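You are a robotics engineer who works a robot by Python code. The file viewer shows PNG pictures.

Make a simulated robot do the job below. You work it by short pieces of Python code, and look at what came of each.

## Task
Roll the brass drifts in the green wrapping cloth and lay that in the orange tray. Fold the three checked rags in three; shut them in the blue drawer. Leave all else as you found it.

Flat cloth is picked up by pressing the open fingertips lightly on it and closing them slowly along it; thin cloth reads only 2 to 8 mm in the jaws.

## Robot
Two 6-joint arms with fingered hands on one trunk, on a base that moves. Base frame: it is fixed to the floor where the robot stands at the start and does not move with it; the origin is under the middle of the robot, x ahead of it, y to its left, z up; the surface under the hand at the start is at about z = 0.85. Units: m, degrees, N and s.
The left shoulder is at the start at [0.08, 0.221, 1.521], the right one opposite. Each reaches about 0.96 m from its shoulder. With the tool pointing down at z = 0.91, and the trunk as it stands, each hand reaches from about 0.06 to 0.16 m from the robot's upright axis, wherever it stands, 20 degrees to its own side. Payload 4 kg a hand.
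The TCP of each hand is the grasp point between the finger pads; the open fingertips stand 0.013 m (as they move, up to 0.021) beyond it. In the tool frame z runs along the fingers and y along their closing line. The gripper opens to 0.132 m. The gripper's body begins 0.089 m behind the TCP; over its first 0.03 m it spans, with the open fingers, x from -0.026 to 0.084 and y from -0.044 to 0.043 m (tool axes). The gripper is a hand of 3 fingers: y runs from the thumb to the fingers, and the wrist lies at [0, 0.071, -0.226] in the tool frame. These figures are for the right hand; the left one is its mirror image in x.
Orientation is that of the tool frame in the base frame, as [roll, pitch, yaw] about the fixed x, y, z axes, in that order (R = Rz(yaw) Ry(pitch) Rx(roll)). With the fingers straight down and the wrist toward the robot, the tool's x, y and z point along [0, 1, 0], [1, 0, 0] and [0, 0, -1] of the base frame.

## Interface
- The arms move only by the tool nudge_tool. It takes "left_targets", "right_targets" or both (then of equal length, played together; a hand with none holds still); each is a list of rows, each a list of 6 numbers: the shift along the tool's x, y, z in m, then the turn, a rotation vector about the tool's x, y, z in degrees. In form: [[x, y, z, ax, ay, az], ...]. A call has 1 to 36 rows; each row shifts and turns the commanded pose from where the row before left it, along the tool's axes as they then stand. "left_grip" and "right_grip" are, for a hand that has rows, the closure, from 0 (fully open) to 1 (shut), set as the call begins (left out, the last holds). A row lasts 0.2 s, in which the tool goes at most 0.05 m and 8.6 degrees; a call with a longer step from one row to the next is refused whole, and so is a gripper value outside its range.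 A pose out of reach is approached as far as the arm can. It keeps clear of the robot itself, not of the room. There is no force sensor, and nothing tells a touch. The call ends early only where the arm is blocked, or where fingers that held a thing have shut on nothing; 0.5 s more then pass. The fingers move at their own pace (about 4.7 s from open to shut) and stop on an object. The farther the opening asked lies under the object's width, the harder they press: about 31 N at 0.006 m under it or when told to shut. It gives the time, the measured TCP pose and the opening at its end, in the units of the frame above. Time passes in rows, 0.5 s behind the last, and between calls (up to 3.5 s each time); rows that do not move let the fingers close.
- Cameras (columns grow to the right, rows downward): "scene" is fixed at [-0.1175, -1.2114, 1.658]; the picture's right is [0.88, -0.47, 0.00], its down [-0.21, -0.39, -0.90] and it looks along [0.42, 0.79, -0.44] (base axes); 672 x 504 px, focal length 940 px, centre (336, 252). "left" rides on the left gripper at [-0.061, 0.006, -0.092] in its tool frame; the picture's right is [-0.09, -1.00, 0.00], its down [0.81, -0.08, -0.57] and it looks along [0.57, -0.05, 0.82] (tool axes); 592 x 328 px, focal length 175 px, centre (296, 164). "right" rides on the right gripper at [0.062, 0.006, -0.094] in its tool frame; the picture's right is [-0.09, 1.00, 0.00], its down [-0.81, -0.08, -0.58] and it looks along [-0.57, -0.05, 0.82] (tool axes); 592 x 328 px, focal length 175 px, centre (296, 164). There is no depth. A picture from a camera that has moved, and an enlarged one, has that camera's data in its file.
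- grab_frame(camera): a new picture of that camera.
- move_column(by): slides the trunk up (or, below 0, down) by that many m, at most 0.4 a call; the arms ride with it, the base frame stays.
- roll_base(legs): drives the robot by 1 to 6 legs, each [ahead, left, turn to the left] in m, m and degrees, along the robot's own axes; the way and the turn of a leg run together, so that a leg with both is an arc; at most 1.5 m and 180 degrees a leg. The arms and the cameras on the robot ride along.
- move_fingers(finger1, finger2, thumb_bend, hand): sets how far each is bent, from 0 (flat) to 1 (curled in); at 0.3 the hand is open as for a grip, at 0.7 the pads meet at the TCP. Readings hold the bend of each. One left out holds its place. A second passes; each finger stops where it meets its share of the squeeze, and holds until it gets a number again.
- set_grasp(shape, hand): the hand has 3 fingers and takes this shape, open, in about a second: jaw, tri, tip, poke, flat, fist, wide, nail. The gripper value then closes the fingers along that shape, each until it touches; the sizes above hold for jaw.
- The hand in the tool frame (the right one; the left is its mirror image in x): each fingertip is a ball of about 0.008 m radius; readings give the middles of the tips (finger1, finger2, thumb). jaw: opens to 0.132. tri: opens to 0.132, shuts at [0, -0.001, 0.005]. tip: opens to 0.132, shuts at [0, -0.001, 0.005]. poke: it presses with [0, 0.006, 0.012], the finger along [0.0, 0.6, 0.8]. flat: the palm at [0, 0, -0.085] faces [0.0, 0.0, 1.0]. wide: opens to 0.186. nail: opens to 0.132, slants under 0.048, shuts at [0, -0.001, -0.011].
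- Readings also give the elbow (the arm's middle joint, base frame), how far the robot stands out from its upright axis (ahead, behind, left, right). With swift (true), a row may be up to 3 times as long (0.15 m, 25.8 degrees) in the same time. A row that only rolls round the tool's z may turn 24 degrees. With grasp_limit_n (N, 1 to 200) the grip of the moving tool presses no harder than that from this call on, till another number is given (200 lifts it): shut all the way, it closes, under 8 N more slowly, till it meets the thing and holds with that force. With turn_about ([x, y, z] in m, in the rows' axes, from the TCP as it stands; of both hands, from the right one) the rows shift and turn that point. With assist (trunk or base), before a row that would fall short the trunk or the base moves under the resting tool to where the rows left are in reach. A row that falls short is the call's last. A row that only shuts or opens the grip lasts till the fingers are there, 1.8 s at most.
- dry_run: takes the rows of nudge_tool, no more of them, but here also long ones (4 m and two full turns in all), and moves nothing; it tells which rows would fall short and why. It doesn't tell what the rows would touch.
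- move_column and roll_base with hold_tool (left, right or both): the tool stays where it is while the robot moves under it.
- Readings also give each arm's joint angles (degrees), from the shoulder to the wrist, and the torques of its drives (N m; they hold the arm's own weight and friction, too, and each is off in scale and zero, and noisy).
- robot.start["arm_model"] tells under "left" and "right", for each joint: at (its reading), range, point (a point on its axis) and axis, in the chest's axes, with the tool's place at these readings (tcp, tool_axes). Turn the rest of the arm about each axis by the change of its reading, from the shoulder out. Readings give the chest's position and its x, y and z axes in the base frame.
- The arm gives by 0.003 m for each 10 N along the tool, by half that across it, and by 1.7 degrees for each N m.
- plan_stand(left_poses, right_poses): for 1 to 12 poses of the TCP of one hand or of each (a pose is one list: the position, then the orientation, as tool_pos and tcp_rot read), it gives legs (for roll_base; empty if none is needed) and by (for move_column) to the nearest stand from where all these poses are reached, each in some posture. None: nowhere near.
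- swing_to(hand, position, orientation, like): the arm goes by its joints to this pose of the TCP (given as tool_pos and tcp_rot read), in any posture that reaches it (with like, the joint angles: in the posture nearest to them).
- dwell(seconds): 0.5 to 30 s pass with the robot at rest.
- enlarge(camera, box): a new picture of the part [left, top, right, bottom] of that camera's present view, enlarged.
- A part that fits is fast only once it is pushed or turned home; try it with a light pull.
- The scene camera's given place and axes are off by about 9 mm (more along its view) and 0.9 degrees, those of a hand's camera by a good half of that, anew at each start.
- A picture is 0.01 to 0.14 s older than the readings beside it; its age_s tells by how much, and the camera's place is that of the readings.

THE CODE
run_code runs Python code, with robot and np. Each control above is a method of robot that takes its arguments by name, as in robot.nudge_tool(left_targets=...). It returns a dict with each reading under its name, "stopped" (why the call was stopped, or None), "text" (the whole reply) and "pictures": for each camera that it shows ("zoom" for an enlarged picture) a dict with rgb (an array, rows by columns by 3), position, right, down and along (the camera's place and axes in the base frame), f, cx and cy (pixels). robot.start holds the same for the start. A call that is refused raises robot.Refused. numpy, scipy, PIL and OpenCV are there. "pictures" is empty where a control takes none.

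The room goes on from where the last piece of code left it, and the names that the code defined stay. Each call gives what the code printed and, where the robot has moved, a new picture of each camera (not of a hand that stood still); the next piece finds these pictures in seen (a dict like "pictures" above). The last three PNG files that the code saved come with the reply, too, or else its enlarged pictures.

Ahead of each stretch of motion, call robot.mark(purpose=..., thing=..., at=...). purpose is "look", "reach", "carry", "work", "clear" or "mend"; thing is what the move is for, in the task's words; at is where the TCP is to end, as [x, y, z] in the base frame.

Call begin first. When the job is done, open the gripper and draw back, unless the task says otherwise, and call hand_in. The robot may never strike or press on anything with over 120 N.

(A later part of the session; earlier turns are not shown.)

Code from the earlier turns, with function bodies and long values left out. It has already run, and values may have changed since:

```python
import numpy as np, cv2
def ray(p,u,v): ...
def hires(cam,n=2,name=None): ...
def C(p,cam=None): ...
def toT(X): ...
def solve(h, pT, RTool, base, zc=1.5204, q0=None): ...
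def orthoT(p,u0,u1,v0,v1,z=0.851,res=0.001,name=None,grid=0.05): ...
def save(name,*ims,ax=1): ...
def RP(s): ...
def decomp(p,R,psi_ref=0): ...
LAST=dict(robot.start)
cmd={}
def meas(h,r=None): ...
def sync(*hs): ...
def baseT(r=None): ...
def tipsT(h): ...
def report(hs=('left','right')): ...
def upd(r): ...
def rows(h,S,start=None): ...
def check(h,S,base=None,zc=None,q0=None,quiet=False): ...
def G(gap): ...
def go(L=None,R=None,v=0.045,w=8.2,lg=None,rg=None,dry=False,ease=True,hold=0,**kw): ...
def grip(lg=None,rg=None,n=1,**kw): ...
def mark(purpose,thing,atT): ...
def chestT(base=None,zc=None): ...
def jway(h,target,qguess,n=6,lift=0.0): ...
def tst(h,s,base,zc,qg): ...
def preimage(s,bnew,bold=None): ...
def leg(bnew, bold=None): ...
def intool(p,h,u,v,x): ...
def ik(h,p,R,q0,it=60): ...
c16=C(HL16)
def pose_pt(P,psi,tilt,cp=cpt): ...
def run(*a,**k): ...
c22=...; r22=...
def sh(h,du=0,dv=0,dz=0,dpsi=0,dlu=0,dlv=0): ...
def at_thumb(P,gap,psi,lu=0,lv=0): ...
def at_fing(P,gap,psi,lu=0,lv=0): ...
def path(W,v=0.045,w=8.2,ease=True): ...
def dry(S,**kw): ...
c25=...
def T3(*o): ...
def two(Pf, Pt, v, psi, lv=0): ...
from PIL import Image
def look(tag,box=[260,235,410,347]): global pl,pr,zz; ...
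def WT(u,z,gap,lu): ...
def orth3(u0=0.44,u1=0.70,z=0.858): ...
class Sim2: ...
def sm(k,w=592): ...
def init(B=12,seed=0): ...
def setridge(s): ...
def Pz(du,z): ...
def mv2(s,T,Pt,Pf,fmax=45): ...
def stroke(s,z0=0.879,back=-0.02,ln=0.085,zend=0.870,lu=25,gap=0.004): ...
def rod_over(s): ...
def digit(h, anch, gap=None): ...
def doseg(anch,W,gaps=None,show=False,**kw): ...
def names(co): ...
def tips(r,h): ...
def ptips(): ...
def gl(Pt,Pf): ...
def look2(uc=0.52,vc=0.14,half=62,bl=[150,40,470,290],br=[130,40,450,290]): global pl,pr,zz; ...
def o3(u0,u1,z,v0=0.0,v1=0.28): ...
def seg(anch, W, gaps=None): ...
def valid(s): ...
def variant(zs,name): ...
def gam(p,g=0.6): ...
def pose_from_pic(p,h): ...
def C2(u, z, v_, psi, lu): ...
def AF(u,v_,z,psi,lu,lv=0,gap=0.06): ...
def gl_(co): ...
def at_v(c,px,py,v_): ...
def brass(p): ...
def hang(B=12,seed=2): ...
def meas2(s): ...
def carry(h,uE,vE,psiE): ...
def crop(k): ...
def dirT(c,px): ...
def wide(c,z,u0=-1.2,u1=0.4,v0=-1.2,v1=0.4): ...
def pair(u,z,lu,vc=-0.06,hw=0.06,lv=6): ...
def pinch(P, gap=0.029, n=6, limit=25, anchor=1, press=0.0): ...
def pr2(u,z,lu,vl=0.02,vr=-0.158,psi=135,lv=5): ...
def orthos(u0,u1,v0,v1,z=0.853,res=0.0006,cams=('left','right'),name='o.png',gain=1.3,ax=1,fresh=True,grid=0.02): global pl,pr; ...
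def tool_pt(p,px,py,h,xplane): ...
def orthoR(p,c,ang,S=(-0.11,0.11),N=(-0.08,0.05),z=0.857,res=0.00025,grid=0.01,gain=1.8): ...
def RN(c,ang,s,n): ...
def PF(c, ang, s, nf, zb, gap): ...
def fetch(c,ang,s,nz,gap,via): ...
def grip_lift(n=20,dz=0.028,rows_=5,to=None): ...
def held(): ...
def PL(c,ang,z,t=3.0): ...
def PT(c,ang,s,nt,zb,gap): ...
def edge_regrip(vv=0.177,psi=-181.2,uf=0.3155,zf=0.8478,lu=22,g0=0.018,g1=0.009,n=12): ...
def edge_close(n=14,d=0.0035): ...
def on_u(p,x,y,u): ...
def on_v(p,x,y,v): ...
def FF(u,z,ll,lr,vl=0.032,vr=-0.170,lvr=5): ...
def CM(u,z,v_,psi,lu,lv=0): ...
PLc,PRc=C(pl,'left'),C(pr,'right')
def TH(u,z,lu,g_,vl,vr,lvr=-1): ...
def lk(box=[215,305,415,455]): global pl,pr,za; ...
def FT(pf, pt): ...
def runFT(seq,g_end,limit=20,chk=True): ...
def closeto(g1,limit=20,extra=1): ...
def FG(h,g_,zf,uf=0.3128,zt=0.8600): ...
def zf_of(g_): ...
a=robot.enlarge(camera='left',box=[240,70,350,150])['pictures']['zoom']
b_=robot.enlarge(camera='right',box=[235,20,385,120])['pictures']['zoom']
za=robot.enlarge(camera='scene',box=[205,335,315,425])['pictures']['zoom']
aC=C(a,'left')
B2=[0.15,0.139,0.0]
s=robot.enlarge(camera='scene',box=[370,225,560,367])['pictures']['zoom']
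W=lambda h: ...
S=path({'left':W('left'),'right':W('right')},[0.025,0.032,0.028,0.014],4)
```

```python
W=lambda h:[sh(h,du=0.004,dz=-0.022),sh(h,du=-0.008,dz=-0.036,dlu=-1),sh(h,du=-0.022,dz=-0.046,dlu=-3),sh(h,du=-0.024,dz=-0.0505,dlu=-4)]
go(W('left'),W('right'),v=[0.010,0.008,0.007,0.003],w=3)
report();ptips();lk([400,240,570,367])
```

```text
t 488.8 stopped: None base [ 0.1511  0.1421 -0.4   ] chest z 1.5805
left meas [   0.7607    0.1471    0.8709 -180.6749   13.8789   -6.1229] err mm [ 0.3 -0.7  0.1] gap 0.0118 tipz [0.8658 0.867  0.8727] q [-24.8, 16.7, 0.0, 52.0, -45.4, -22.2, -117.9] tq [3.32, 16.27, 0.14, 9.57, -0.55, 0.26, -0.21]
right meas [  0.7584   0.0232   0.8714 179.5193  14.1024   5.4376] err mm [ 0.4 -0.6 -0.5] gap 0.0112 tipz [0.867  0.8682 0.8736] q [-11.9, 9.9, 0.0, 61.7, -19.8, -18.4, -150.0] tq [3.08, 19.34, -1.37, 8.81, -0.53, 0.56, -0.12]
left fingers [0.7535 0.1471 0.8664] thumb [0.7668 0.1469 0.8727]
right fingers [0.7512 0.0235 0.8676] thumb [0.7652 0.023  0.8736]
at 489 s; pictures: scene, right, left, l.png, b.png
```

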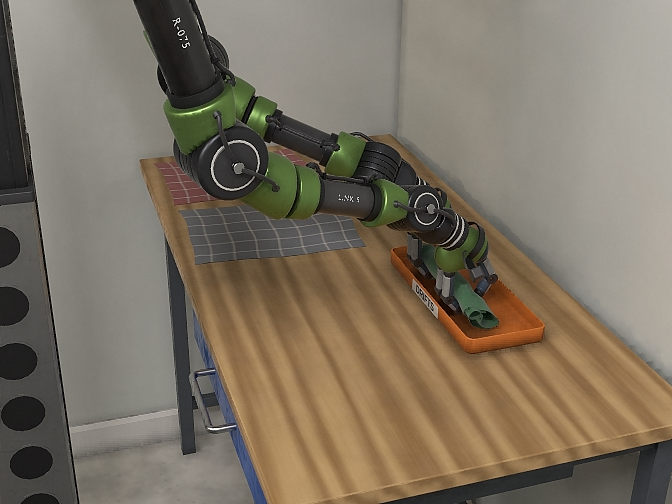

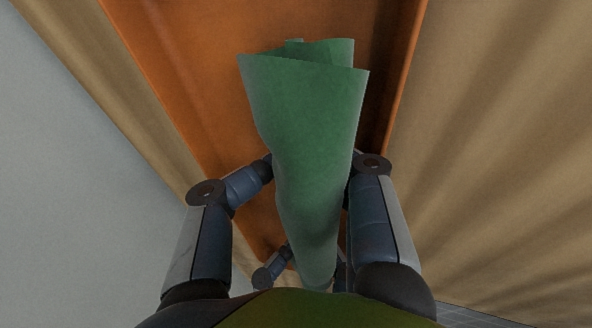

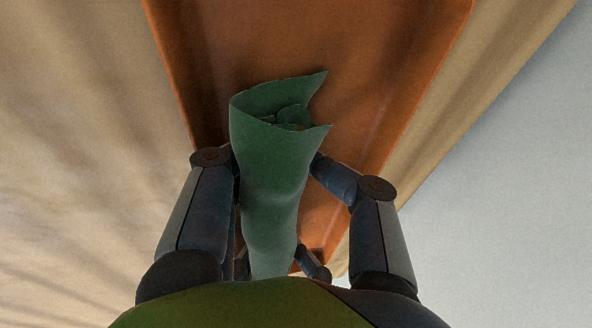

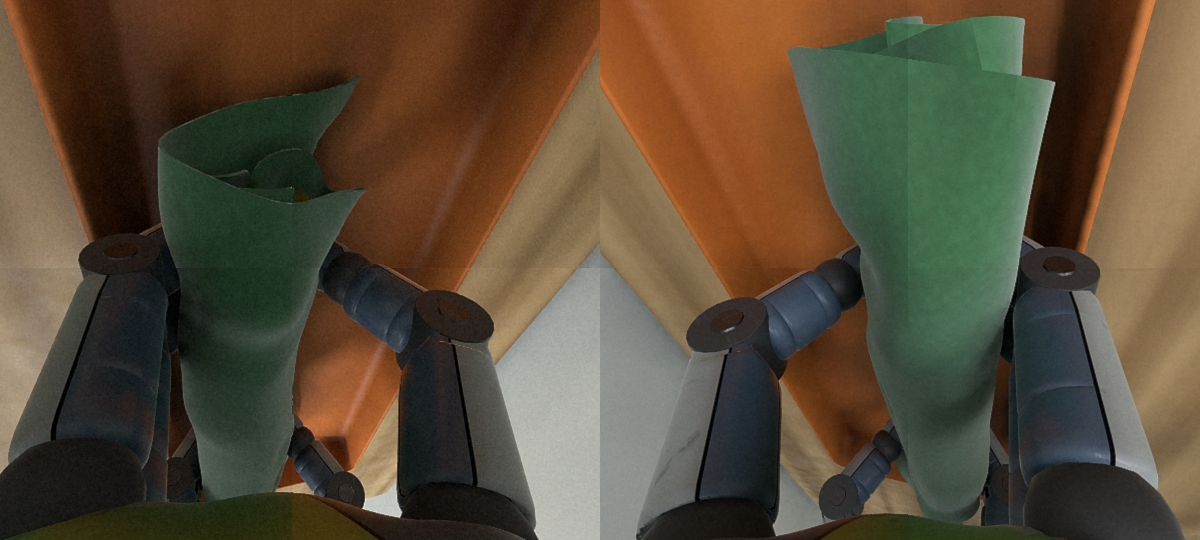

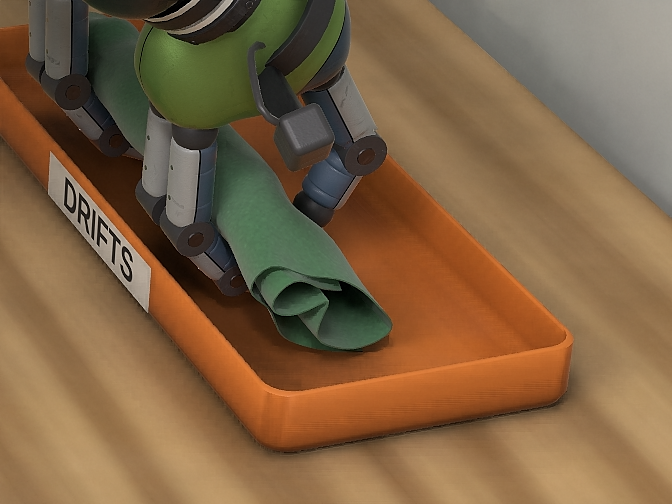

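```python
def relS(seq):
    return {'left':np.array([AF(u+0.001,0.1475,z,-180.6,lu,-6,g_) for u,z,lu,g_ in seq]),'right':np.array([AF(u-0.001,0.0240,z+0.0005,179.4,lu,5.5,g_) for u,z,lu,g_ in seq])}
seq=[(0.752,0.8650,12,0.003),(0.752,0.8642,10,0.008),(0.752,0.8640,8,0.0135),(0.752,0.8640,6.5,0.019),(0.752,0.8640,5,0.0245),(0.752,0.8640,4,0.030),(0.752,0.8640,3,0.0355),(0.752,0.8640,2.5,0.040)]
S=relS(seq)
if dry(S):
    mark('clear','green wrapping cloth with the drifts',[0.78,0.085,0.92])
    run(S,lg=G(0.040),rg=G(0.040));report();ptips();lk([400,240,570,367])
```

```text
left n 8 margins [48, 44, 40, 38, 35, 34, 33, 33] qend [ -22.   27.   40.  -23.  -27. -139.] max dq [1. 2. 2. 4. 1. 4.] elbow/wrist max u,v [0.42 0.3  0.7  0.17]
right n 8 margins [18, 15, 13, 12, 10, 10, 9, 9] qend [ -10.   20.   50.   -6.  -28. -163.] max dq [0. 2. 2. 3. 2. 2.] elbow/wrist max u,v [ 0.4  -0.05  0.7   0.  ]
every row is in reach
t 491.0 stopped: None base [ 0.151   0.1421 -0.4   ] chest z 1.5805
left meas [   0.7806    0.1469    0.8704 -180.469     2.4416   -6.0221] err mm [-0.2 -0.9  0.2] gap 0.0314 tipz [0.8634 0.8657 0.8682] q [-21.8, 28.3, 0.0, 37.4, -23.9, -25.6, -138.4] tq [0.32, 16.87, 0.21, 6.6, -0.06, 0.75, 0.06]
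right meas [  0.7787   0.0226   0.8711 179.1895   2.3705   5.4685] err mm [-0.  -0.6  0.4] gap 0.0314 tipz [0.8645 0.8661 0.8683] q [-10.2, 20.6, 0.0, 50.1, -6.6, -28.2, -162.7] tq [-0.26, 19.85, -0.15, 7.47, -0.09, 0.61, 0.16]
left fingers [0.7572 0.1465 0.8646] thumb [0.8045 0.1467 0.8682]
right fingers [0.7552 0.0231 0.8653] thumb [0.8029 0.0227 0.8683]
at 491 s; pictures: scene, right, left, l.png, b.png
```

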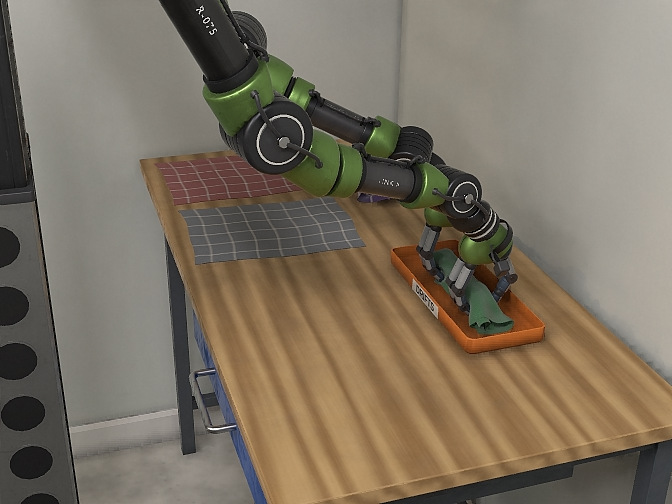

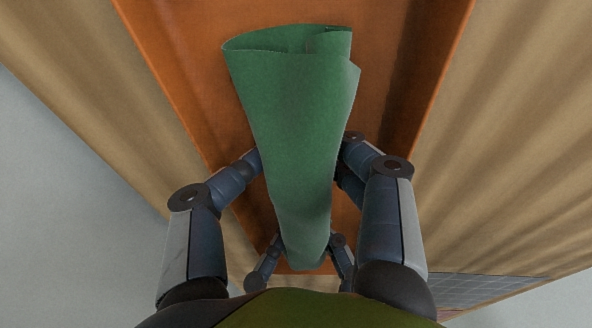

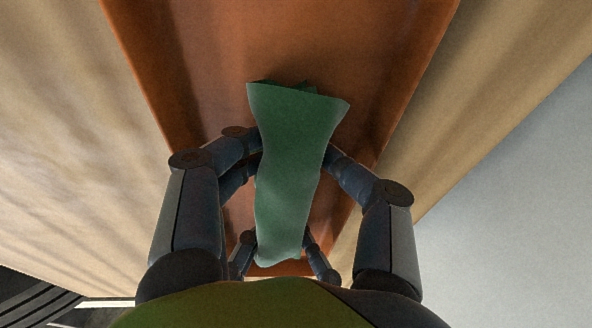

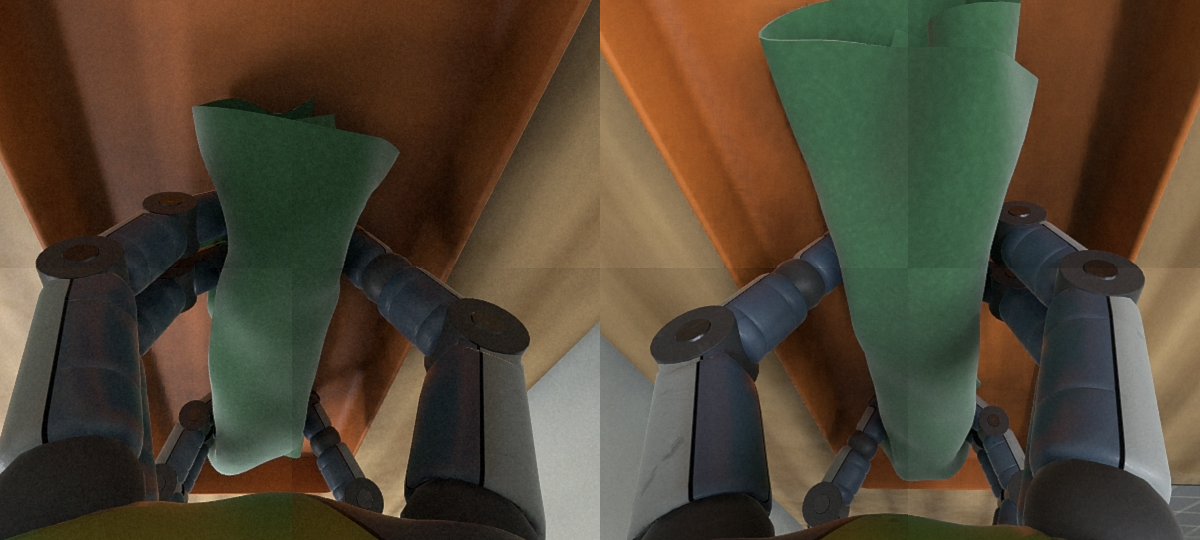

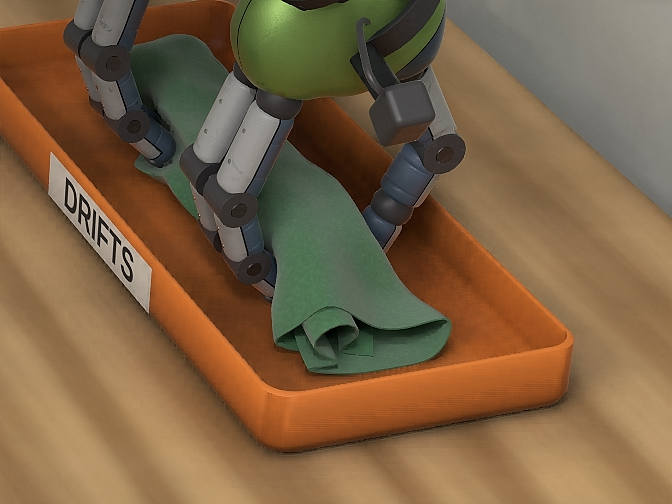

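```python
S={h:np.array([sh(h,du=-0.0008*k,dz=0.0004*k) for k in range(1,7)]) for h in cmd}
run(S,lg=G(0.064),rg=G(0.064));report();ptips();lk([400,240,570,367])
```

```text
t 494.3 stopped: None base [ 0.1511  0.1421 -0.4   ] chest z 1.5805
left meas [   0.7745    0.1464    0.873  -180.5668    2.4301   -6.1263] err mm [-1.5 -1.4  0.4] gap 0.0636 tipz [0.8649 0.8674 0.8706] q [-22.1, 26.1, 0.0, 41.5, -22.7, -27.5, -139.5] tq [0.87, 17.21, 0.43, 7.56, 0.07, 0.52, -0.04]
right meas [  0.7738   0.0226   0.873  179.2847   2.4611   5.4713] err mm [-0.1 -0.6 -0.1] gap 0.064 tipz [0.8651 0.8674 0.8703] q [-10.3, 19.2, 0.0, 52.6, -6.5, -29.2, -162.8] tq [0.43, 19.86, -0.14, 6.44, 0.1, 0.45, -0.06]
left fingers [0.7353 0.1459 0.8662] thumb [0.8152 0.145  0.8706]
right fingers [0.7345 0.0235 0.8663] thumb [0.8146 0.0224 0.8703]
at 494 s; pictures: scene, right, left, l.png, b.png
```

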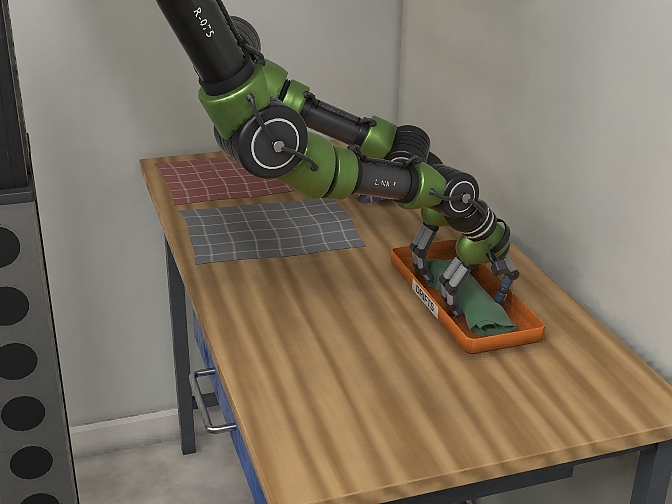

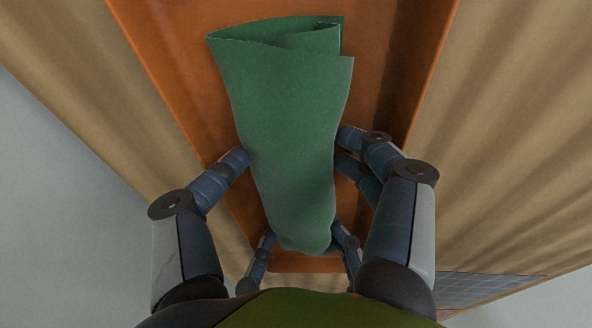

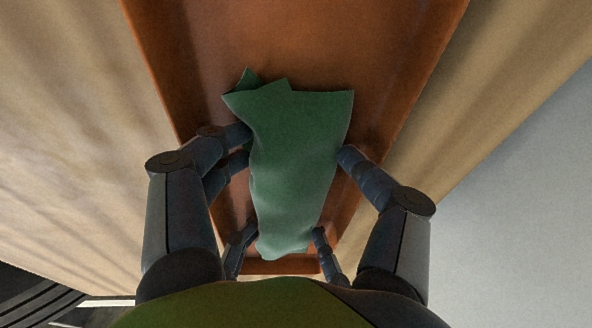

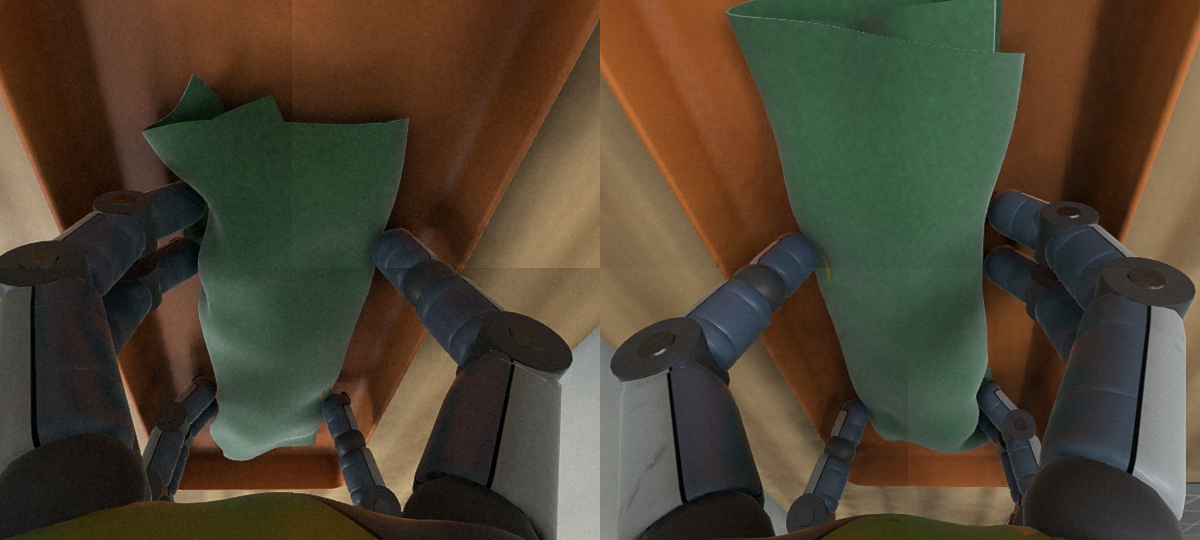

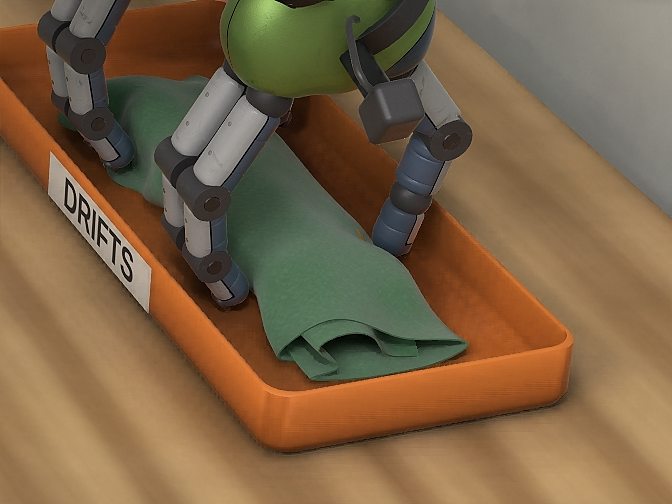

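```python
S={h:np.array([sh(h,dz=dz,dlu=dl) for dz,dl in [(0.001,0),(0.004,0),(0.010,0),(0.018,0.5),(0.030,1),(0.045,2),(0.060,3),(0.068,4)]]) for h in cmd}
run(S,lg=G(0.072),rg=G(0.072));report();lk([385,232,555,359])
orthos(0.68,0.86,-0.11,0.26,z=0.865,res=0.00055,fresh=False,grid=0.02)
```

```text
t 496.3 stopped: None base [ 0.1511  0.1421 -0.4   ] chest z 1.5805
left meas [   0.7748    0.1472    0.9416 -180.6653    6.5095   -5.8888] err mm [-1.2 -0.6  1. ] gap 0.0716 tipz [0.931  0.9331 0.9423] q [-22.8, 18.0, 0.0, 65.2, -19.4, -39.0, -145.3] tq [0.78, 16.18, 0.25, 7.77, 0.0, 0.69, -0.05]
right meas [  0.7736   0.0227   0.9417 179.3923   6.4384   5.4434] err mm [-0.3 -0.5  0.6] gap 0.071 tipz [0.9306 0.9326 0.9426] q [-10.7, 12.6, 0.0, 72.9, -6.6, -39.0, -163.6] tq [-0.31, 17.76, -0.65, 8.72, -0.01, 0.57, 0.15]
at 496 s; pictures: scene, right, left, l.png, b.png, o.png
```

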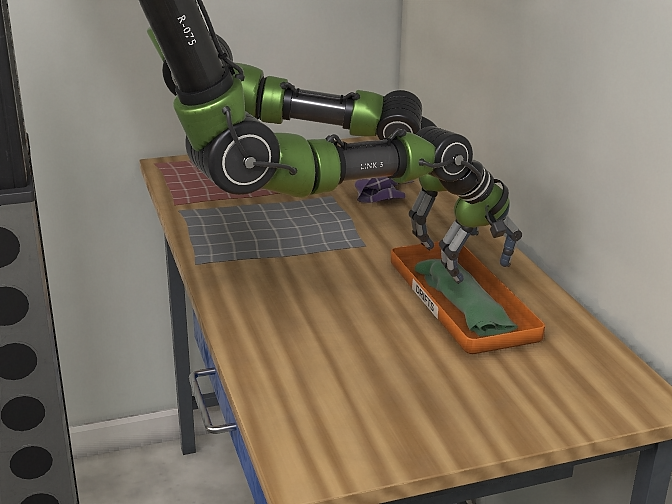

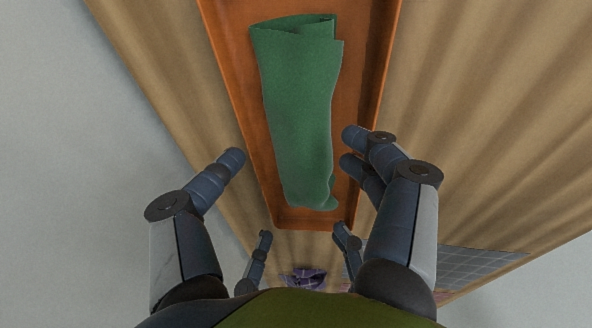

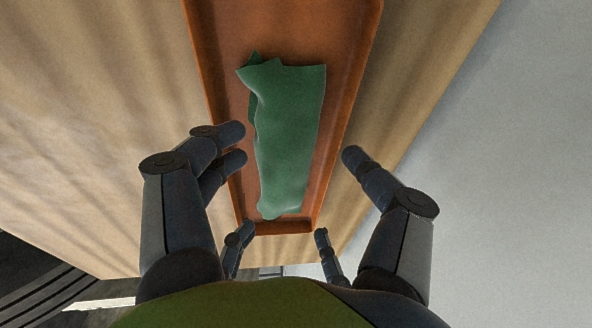

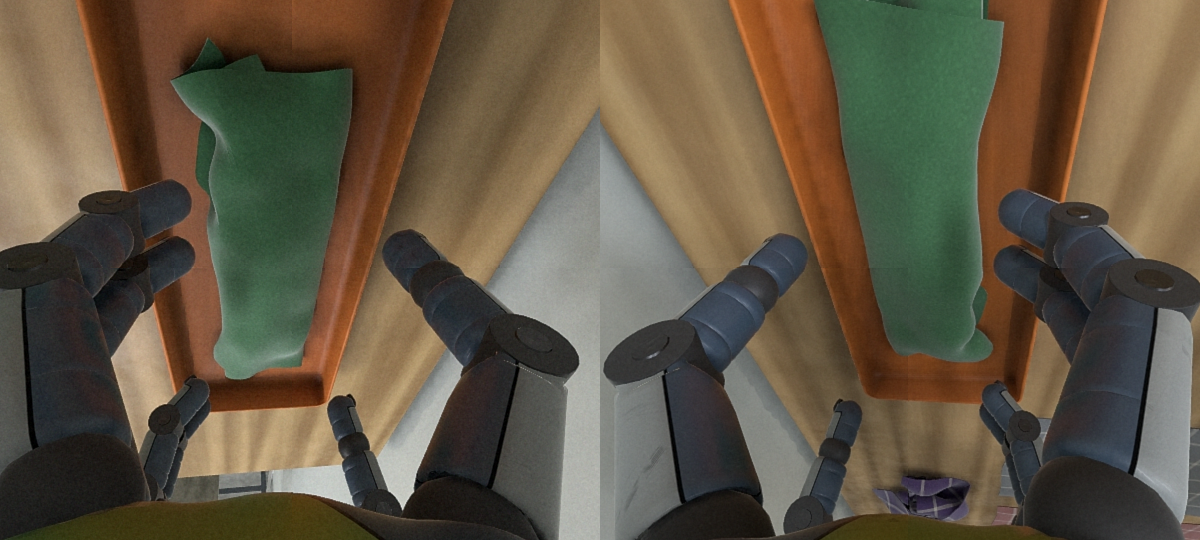

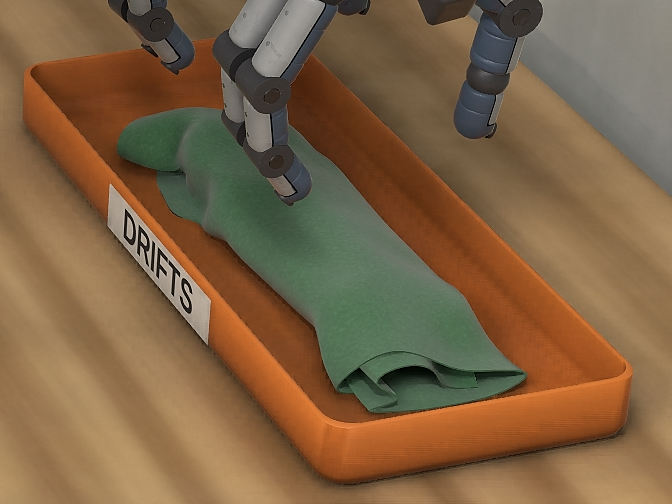

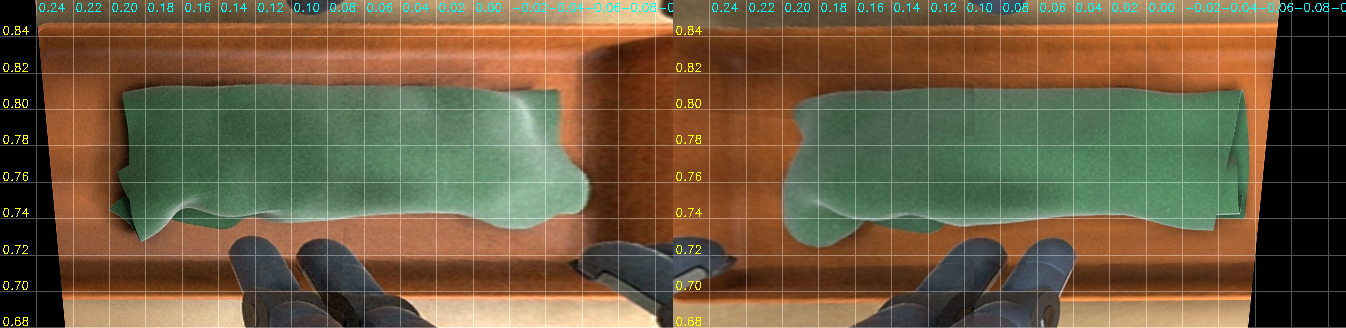

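```python
za=robot.enlarge(camera='scene',box=[455,300,530,345])['pictures']['zoom']
zb_=robot.enlarge(camera='scene',box=[405,250,480,300])['pictures']['zoom']
Image.fromarray(np.hstack([gam(za,0.7),gam(zb_,0.7)])).save('b.png')
a=robot.enlarge(camera='left',box=[225,40,335,130])['pictures']['zoom']
b_=robot.enlarge(camera='right',box=[240,5,355,65])['pictures']['zoom']
Image.fromarray(np.hstack([gam(a,0.6),gam(b_,0.6)])).save('l.png')
```

```text
at 496 s; pictures: b.png, l.png
```

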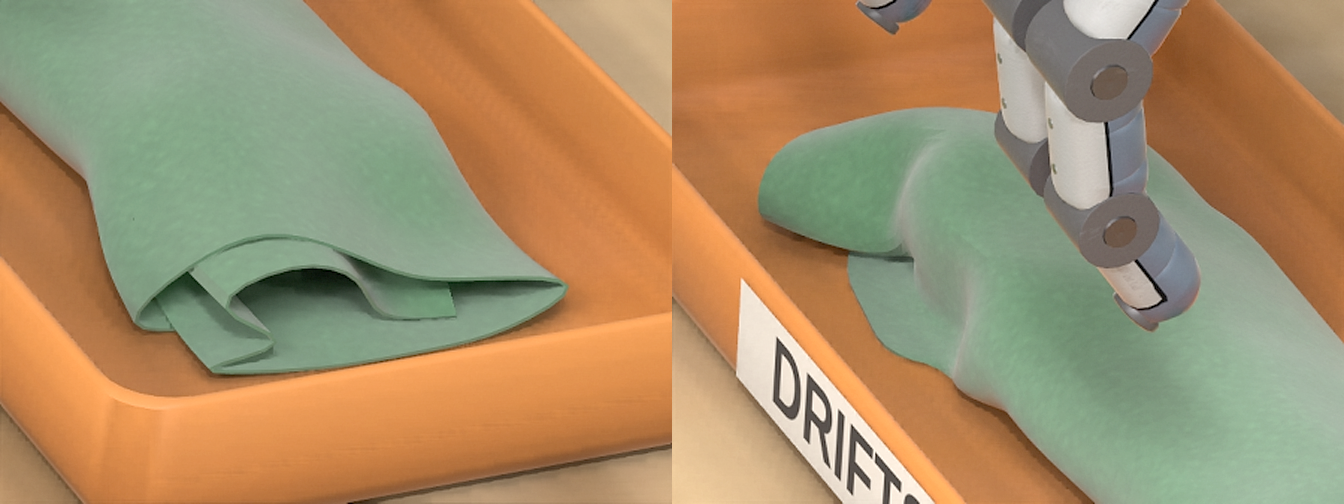

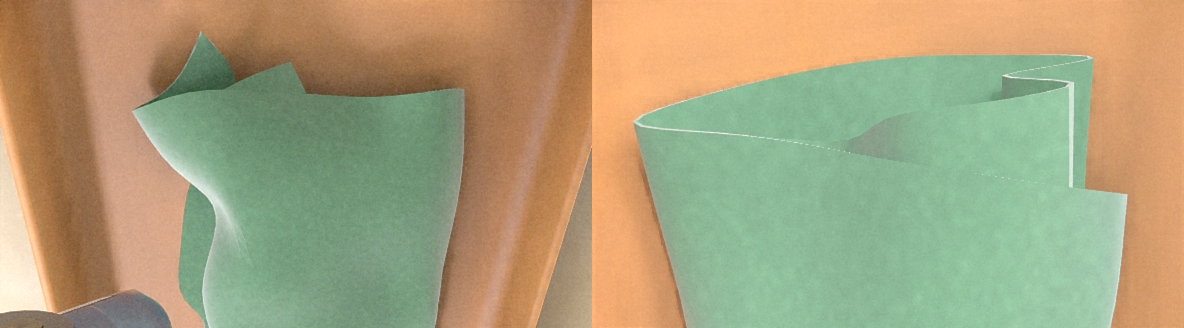

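```python
Image.fromarray(gam(PLc,0.7)).save('l.png');Image.fromarray(gam(PRc,0.7)).save('r.png')
print(toT(np.array(PLc['position'])),toT(np.array(PRc['position'])))
for k,v_ in list(globals().items()):
    if isinstance(v_,dict) and 'rgb' in v_ and 'along' in v_:
        p=toT(np.array(v_['position']));a=toT(np.array(v_['along']))
        if p[0]<0.5 and p[1]>-1: print(k,p.round(2),a.round(2),v_['rgb'].shape)
print(robot.start['text'][:3000])
```

```text
[0.5096 0.1091 0.9673] [ 0.5054 -0.2306  0.9722]
cr [ 0.42 -0.01  1.04] [ 0.08  0.6  -0.8 ] (656, 1184, 3)
P [ 0.29 -0.21  1.02] [ 0.47  0.4  -0.79] (656, 1184, 3)
HR2 [ 0.38 -0.3   0.98] [ 0.58 -0.04 -0.82] (656, 1184, 3)
HR3 [0.45 0.08 0.98] [ 0.07  0.57 -0.82] (656, 1184, 3)
HR4 [ 0.4  -0.22  0.98] [ 0.08  0.57 -0.82] (656, 1184, 3)
HR5 [ 0.39 -0.07  1.03] [ 0.09  0.57 -0.82] (656, 1184, 3)
r5 [ 0.39 -0.08  1.04] [ 0.09  0.57 -0.82] (656, 1184, 3)
HL11 [0.48 0.2  0.98] [ 0.04 -0.57 -0.82] (656, 1184, 3)
c11 [0.48 0.21 1.  ] [ 0.04 -0.57 -0.82] (656, 1184, 3)
HL14 [0.34 0.3  0.94] [ 0.57  0.03 -0.82] (656, 1184, 3)
c14 [0.33 0.3  0.96] [ 0.57  0.03 -0.82] (656, 1184, 3)
HL15 [0.25 0.3  0.94] [ 0.57  0.03 -0.82] (656, 1184, 3)
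c15 [0.24 0.3  0.96] [ 0.57  0.03 -0.82] (656, 1184, 3)
HL16 [0.24 0.3  0.93] [ 0.57  0.03 -0.82] (656, 1184, 3)
c16 [0.24 0.3  0.95] [ 0.57  0.03 -0.82] (656, 1184, 3)
HL17 [0.39 0.13 0.94] [ 0.31  0.55 -0.77] (656, 1184, 3)
c17 [0.38 0.12 0.95] [ 0.31  0.55 -0.78] (656, 1184, 3)
HL18 [0.39 0.04 0.94] [ 0.29  0.56 -0.78] (656, 1184, 3)
c18 [0.39 0.04 0.95] [ 0.29  0.56 -0.78] (656, 1184, 3)
HL19 [0.38 0.26 0.97] [ 0.25  0.57 -0.78] (656, 1184, 3)
c19 [0.38 0.25 0.98] [ 0.25  0.57 -0.78] (656, 1184, 3)
HR19 [ 0.37 -0.17  1.04] [ 0.25  0.52 -0.82] (984, 1776, 3)
r19 [ 0.37 -0.17  1.05] [ 0.24  0.52 -0.82] (984, 1776, 3)
HL20 [0.38 0.21 0.94] [ 0.25  0.57 -0.78] (656, 1184, 3)
c20 [0.37 0.2  0.95] [ 0.25  0.57 -0.78] (656, 1184, 3)
HR20 [ 0.37 -0.17  1.04] [ 0.25  0.52 -0.82] (984, 1776, 3)
r20 [ 0.37 -0.17  1.05] [ 0.24  0.52 -0.82] (984, 1776, 3)
HL21 [0.36 0.2  1.01] [ 0.42  0.5  -0.76] (656, 1184, 3)
c21 [0.35 0.2  1.02] [ 0.42  0.5  -0.76] (656, 1184, 3)
HR21 [ 0.37 -0.17  1.04] [ 0.25  0.52 -0.82] (984, 1776, 3)
r21 [ 0.37 -0.17  1.05] [ 0.24  0.52 -0.82] (984, 1776, 3)
HL22 [0.39 0.31 0.98] [ 0.03 -0.58 -0.82] (656, 1184, 3)
c22 [0.39 0.32 0.99] [ 0.03 -0.57 -0.82] (656, 1184, 3)
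HR22 [ 0.38 -0.03  0.98] [ 0.05  0.57 -0.82] (656, 1184, 3)
r22 [ 0.38 -0.03  0.99] [ 0.04  0.57 -0.82] (656, 1184, 3)
HR24 [ 0.38 -0.03  0.98] [ 0.05  0.57 -0.82] (656, 1184, 3)
r24 [ 0.38 -0.04  0.99] [ 0.04  0.57 -0.82] (656, 1184, 3)
HL24 [0.39 0.31 0.98] [ 0.03 -0.57 -0.82] (656, 1184, 3)
c24 [0.4  0.32 1.  ] [ 0.03 -0.57 -0.82] (656, 1184, 3)
HL25 [0.45 0.24 0.98] [-0.58 -0.05 -0.82] (656, 1184, 3)
c25 [0.45 0.24 0.99] [-0.57 -0.05 -0.82] (656, 1184, 3)
HR25 [0.32 0.05 0.98] [ 0.57 -0.03 -0.82] (656, 1184, 3)
r25 [0.31 0.05 0.99] [ 0.57 -0.03 -0.82] (656, 1184, 3)
P_ [ 0.25 -0.23  0.98] [ 0.42  0.57 -0.71] (656, 1184, 3)
aC [0.31 0.08 0.98] [ 0.44 -0.64 -0.62] (328, 592, 3)
time: 0.0
left_tool_pos: [0.7281, 0.2206, 0.9897]
left_tcp_rot: [151.4, 0.0, 89.9]
left_finger_gap: 0.1319
left_shape: jaw
left_bend: [0.3, 0.3, 0.3]
left_fingertips: [[-0.0122, 0.0745, 0.0049], [0.0117, 0.0732, 0.0052], [0.0003, -0.0754, 0.0047]]
left_joint angles: [0.0, 36.6, 0.0, 56.8, 0.0, -104.6, -0.1]
left_joint torques: [0.55, 21.64, 0.25, 7.84, 0.19, 0.09, -0.01]
left_elbow: [0.334, 0.221, 1.242]
right_tool_pos: [0.6481, -0.2872, 0.9671]
right_tcp_rot: [-179.9, -0.1, 89.9]
right_finger_gap: 0.1319
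right_shape: jaw
right_bend: [0.3, 0.3, 0.3]
right_fingertips: [[0.0117, 0.0743, 0.0056], [-0.0124, 0.0741, 0.0048], [-0.0003, -0.075, 0.0047]]
right_joint angles: [6.0, 50.8, 0.0, 25.5, -4.2, -116.0, -6.4]
right_joint torques: [0.71, 29.9, -0.41, 5.85, -0.02, -0.45, 0.04]
right_elbow: [0.393, -0.254, 1.313]
trunk travel left (down, up): [-0.773, 0.067]
robot x, y, heading: [-0.0021, 0.0002, 0.1]
stands out: [0.81, 0.29, 0.29, 0.33]
chest position: [0.0058, -0.0003, 1.5204]
chest axes: [[1.0, 0.0, -0.0038], [0.0, 1.0, 0.0002], [0.0038, -0.0002, 1.0]]
at 496 s; pictures: l.png, r.png
```

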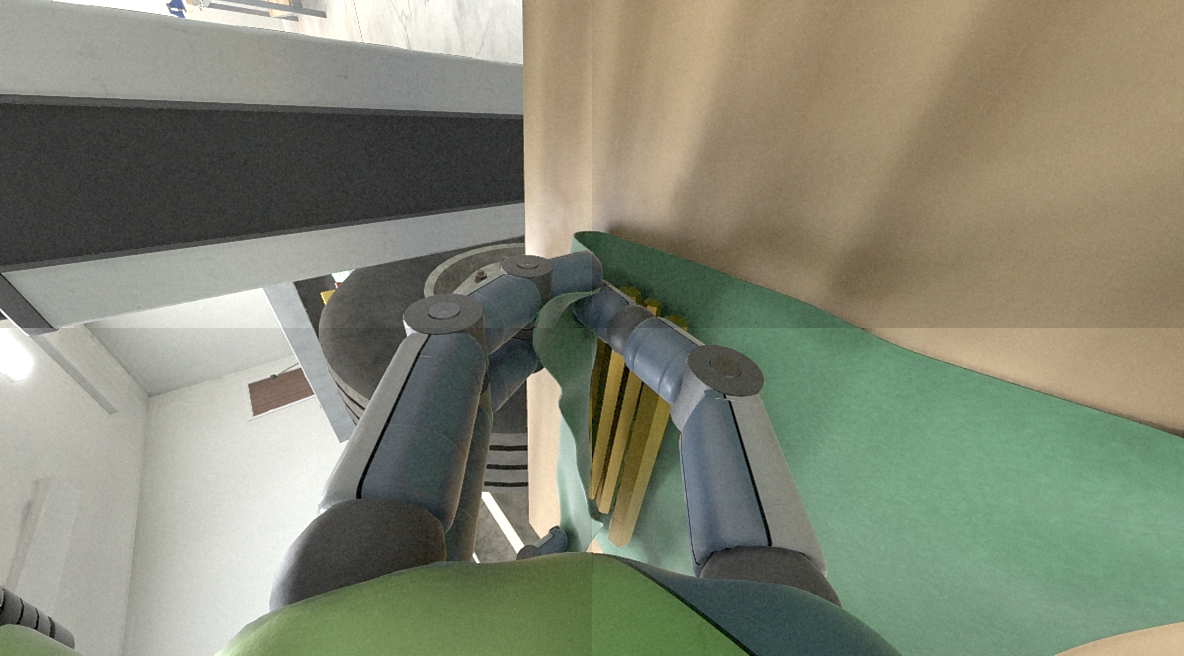

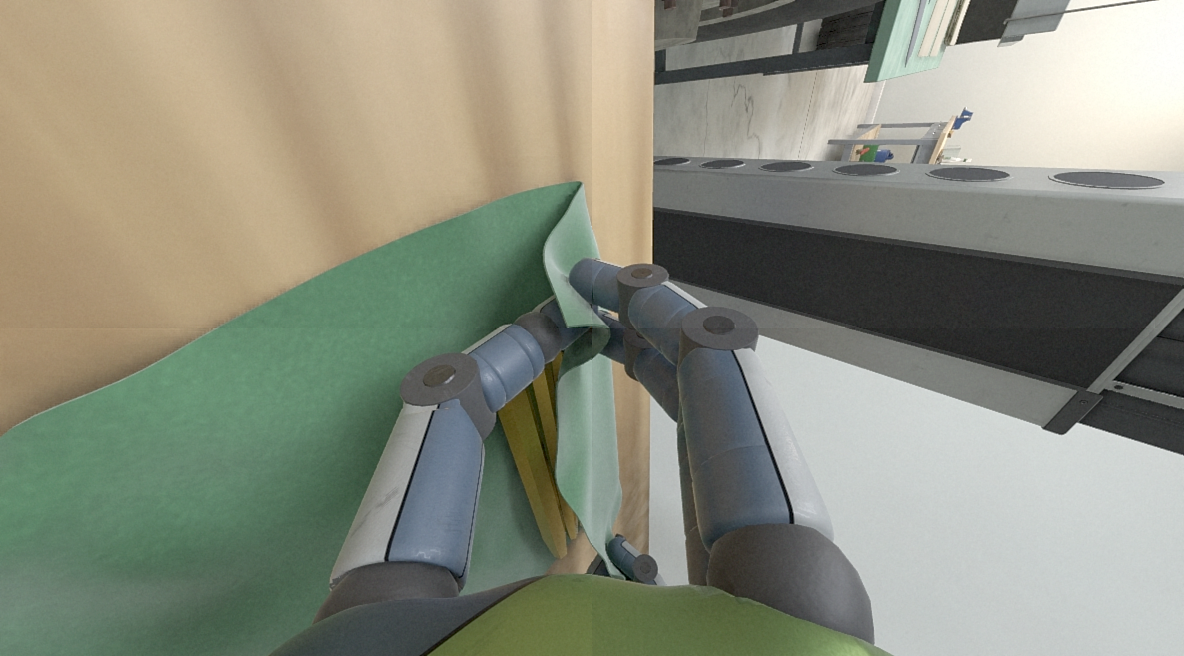

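```python
def dT(p,x,y):
    o,d=ray(p,x,y);return toT(o),toT(np.array(d))
for nm,x,y in [('tyre low',660,50),('tyre',760,36),('tyre top',860,12),('hub',730,15),('post foot',660,78),('post top',866,55),('green corner',866,82),('green top',940,67)]:
    o,d=dT(PRc,x,y);print(nm,[ (o+d*(u-o[0])/d[0]).round(2).tolist() for u in (0.0,-0.3,-0.6,-1.0)])
# column: front face edges
for nm,p,x,y in [('L pic: right front edge',PLc,400,258),('L pic: left front edge',PLc,300,60),('L pic: top corner',PLc,52,330),('R pic: top corner',PRc,1065,432),('R pic: right front edge',PRc,900,195)]:
    o,d=dT(p,x,y);print(nm,[ (o+d*(u-o[0])/d[0]).round(3).tolist() for u in (0.10,0.05,0.0,-0.05,-0.10)])
Image.fromarray(np.hstack([gam(c25,0.7)[::2,::2],gam(c22,0.7)[::2,::2]])).save('l.png')
Image.fromarray(np.hstack([gam(c16,0.7)[::2,::2],gam(r22,0.7)[::2,::2]])).save('r.png')
```

```text
tyre low [[0.0, -0.28, 0.64], [-0.3, -0.3, 0.45], [-0.6, -0.33, 0.25], [-1.0, -0.37, -0.01]]
tyre [[0.0, -0.27, 0.77], [-0.3, -0.3, 0.66], [-0.6, -0.32, 0.54], [-1.0, -0.35, 0.38]]
tyre top [[0.0, -0.28, 0.87], [-0.3, -0.3, 0.8], [-0.6, -0.33, 0.74], [-1.0, -0.37, 0.66]]
hub [[0.0, -0.3, 0.74], [-0.3, -0.34, 0.6], [-0.6, -0.37, 0.46], [-1.0, -0.43, 0.27]]
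post foot [[0.0, -0.25, 0.64], [-0.3, -0.25, 0.45], [-0.6, -0.26, 0.25], [-1.0, -0.27, -0.0]]
post top [[0.0, -0.24, 0.88], [-0.3, -0.25, 0.83], [-0.6, -0.26, 0.77], [-1.0, -0.27, 0.7]]
green corner [[0.0, -0.22, 0.89], [-0.3, -0.21, 0.84], [-0.6, -0.21, 0.79], [-1.0, -0.2, 0.72]]
green top [[0.0, -0.23, 0.94], [-0.3, -0.23, 0.92], [-0.6, -0.22, 0.91], [-1.0, -0.22, 0.88]]
L pic: right front edge [[0.1, -0.07, 0.871], [0.05, -0.092, 0.859], [0.0, -0.114, 0.848], [-0.05, -0.135, 0.836], [-0.1, -0.157, 0.824]]
L pic: left front edge [[0.1, 0.105, 0.907], [0.05, 0.104, 0.9], [0.0, 0.104, 0.893], [-0.05, 0.103, 0.886], [-0.1, 0.103, 0.878]]
L pic: top corner [[0.1, -0.072, 1.111], [0.05, -0.094, 1.128], [0.0, -0.116, 1.146], [-0.05, -0.138, 1.163], [-0.1, -0.16, 1.181]]
R pic: top corner [[0.1, 0.041, 1.122], [0.05, 0.074, 1.141], [0.0, 0.108, 1.159], [-0.05, 0.141, 1.178], [-0.1, 0.175, 1.196]]
R pic: right front edge [[0.1, -0.139, 0.953], [0.05, -0.128, 0.951], [0.0, -0.116, 0.949], [-0.05, -0.105, 0.946], [-0.1, -0.094, 0.944]]
at 496 s; pictures: l.png, r.png
```

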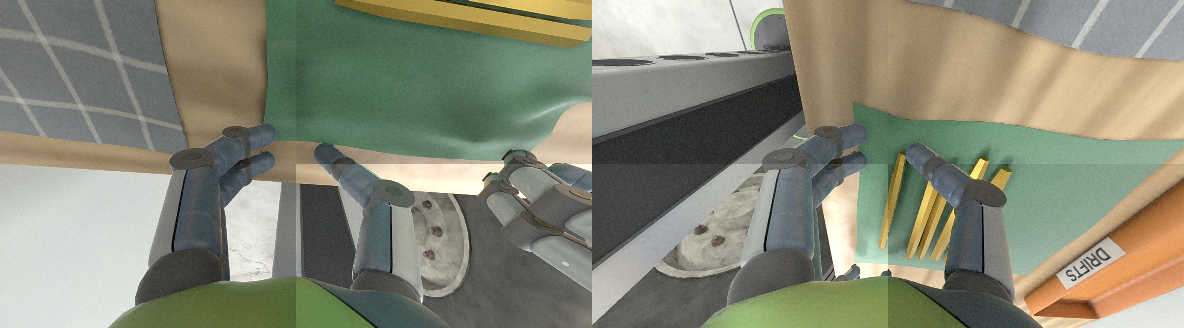

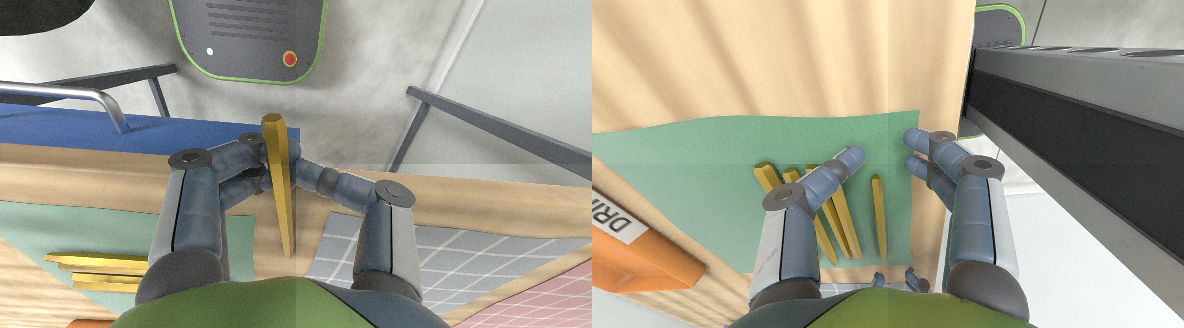

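```python
def mg(h,s,b,zc):
    best=(-99,None)
    for qg in ([-30,-10,90,-30,-50,-120],[-60,-20,90,-70,-60,-70],[-10,10,70,-20,-80,-150],[-20,0,90,0,-80,0]):
        r=tst(h,s,b,zc,qg)
        if r[0]>best[0]: best=r
    return best
for zc in (1.58,1.52,1.47):
  for bu in (-0.08,-0.14):
    b=[bu,0.15,0]
    print('zc',zc,'base',b)
    print('  pull180',[mg('right',[u,0.03,0.764,180,lu,0],b,zc)[0] for u,lu in [(0.296,42),(0.25,30),(0.15,10),(0.05,0),(0.0,-10)]],
          'pull0',[mg('right',[u,0.03,0.764,0,lu,0],b,zc)[0] for u,lu in [(0.296,45),(0.25,30),(0.15,10),(0.05,0),(0.0,0)]])
    print('  lay R',[mg('right',[u,0.05,z,180,lu,0],b,zc)[0] for u,z,lu in [(0.30,1.17,25),(0.30,1.17,10),(0.29,1.07,15),(0.18,0.97,10),(0.29,0.87,10),(0.18,0.775,0)]],
          'pick',[mg('right',[u,0.05,z,180,lu,0],b,zc)[0] for u,z,lu in [(0.38,0.862,0),(0.42,1.0,5),(0.42,1.19,20)]])
```

```text
zc 1.58 base [-0.08, 0.15, 0]
  pull180 [35, 49, 39, 5, 0] pull0 [53, 48, 30, 28, 36]
  lay R [3, 4, 16, 26, 45, 44] pick [25, 16, 12]
zc 1.58 base [-0.14, 0.15, 0]
  pull180 [24, 45, 44, 38, 33] pull0 [57, 47, 27, 22, 26]
  lay R [9, 11, 22, 29, 42, 50] pick [21, 13, 9]
zc 1.52 base [-0.08, 0.15, 0]
  pull180 [47, 41, 34, 5, 0] pull0 [47, 37, 20, 19, 28]
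  lay R [-4, -2, 7, 16, 40, 39] pick [20, 13, 7]
zc 1.52 base [-0.14, 0.15, 0]
  pull180 [35, 46, 38, 32, 31] pull0 [53, 35, 16, 12, 17]
  lay R [2, 6, 14, 19, 33, 45] pick [16, 10, 6]
zc 1.47 base [-0.08, 0.15, 0]
  pull180 [41, 36, 30, 5, 0] pull0 [43, 29, 12, 12, 22]
  lay R [-10, -6, 1, 7, 31, 36] pick [17, 10, 4]
zc 1.47 base [-0.14, 0.15, 0]
  pull180 [44, 41, 34, 29, 28] pull0 [45, 27, 8, 5, 10]
  lay R [-2, 3, 8, 11, 28, 42] pick [14, 8, 3]
at 496 s; pictures: none, as the robot has not moved
```

```python
B3=[-0.14,0.15,0.0]
mark('reach','blue drawer',[0.296,0.03,0.764])
upd(robot.roll_base(legs=[leg(B3)]));sync();report()
Rw=[[0.38,0.028,0.935,180,16,3],[0.275,0.03,0.88,180,34,0],[0.255,0.03,0.815,180,42,0]]
Lw=[[0.45,0.19,0.95,-180,5,-4],[0.41,0.25,0.96,-180,2,-1],[0.38,0.29,0.96,-180,0,0]]
S=path({'left':Lw,'right':Rw},[0.04,0.04,0.025],7)
if dry(S):
    run(S,rg=G(0.030),lg=G(0.029));report();ptips()
    pl=hires('left',2,'l.png');pr=hires('right',2,'r.png')
    za=robot.enlarge(camera='scene',box=[140,300,340,450])['pictures']['zoom'];Image.fromarray(za['rgb']).save('b.png')
```

```text
t 499.1 stopped: None base [-0.1435  0.1489  0.    ] chest z 1.5805
left meas [   0.4832    0.1582    0.9411 -180.2653    6.5504   -5.8432] err mm [0. 0. 0.] gap 0.0716 tipz [0.9305 0.9326 0.9418] q [-22.8, 18.2, 0.0, 65.0, -19.5, -39.0, -145.2] tq [0.65, 15.48, 0.35, 8.18, -0.01, 0.58, -0.02]
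right meas [  0.4831   0.0344   0.9408 179.8923   6.3906   5.4994] err mm [0. 0. 0.] gap 0.071 tipz [0.9297 0.9317 0.9417] q [-10.7, 12.7, 0.0, 72.7, -6.6, -38.8, -163.6] tq [0.31, 18.06, -0.1, 8.52, 0.06, 0.45, 0.04]
left n 10 margins [26, 25, 23, 20, 18, 15, 12, 10, 8, 7] qend [ -12.   -0.   94.  -10.  -55. -165.] max dq [2. 2. 4. 1. 2. 3.] elbow/wrist max u,v [0.07 0.36 0.38 0.29]
right n 10 margins [9, 12, 19, 33, 48, 44, 44, 46, 44, 42] qend [ -42.  -15.   60. -122.  -52.  -37.] max dq [ 7.  7.  9. 30.  8. 32.] elbow/wrist max u,v [ 0.04 -0.05  0.37  0.03]
every row is in reach
t 501.8 stopped: None base [-0.1433  0.149   0.    ] chest z 1.5805
left meas [   0.3792    0.2896    0.9605 -180.        0.        0.1   ] err mm [-0.8 -0.4  0.5] gap 0.0284 tipz [0.9554 0.9556 0.957 ] q [-12.2, 0.0, 0.0, 93.1, -9.5, -54.2, -165.2] tq [0.27, 10.29, 0.3, 7.91, -0.11, 0.52, 0.01]
right meas [  0.2549   0.0305   0.8151 179.8386  42.1995  -0.2285] err mm [-0.1  0.5  0.1] gap 0.0295 tipz [0.7961 0.7957 0.8286] q [-42.2, -14.2, 0.0, 58.1, -122.7, -53.0, -36.2] tq [1.35, 3.02, -0.05, 4.71, -0.42, -0.63, -0.07]
left fingers [0.3572 0.2896 0.9555] thumb [0.4035 0.2895 0.957 ]
right fingers [0.2411 0.0307 0.7959] thumb [0.2756 0.0301 0.8286]
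at 502 s; pictures: scene, right, left, l.png, r.png, b.png
```

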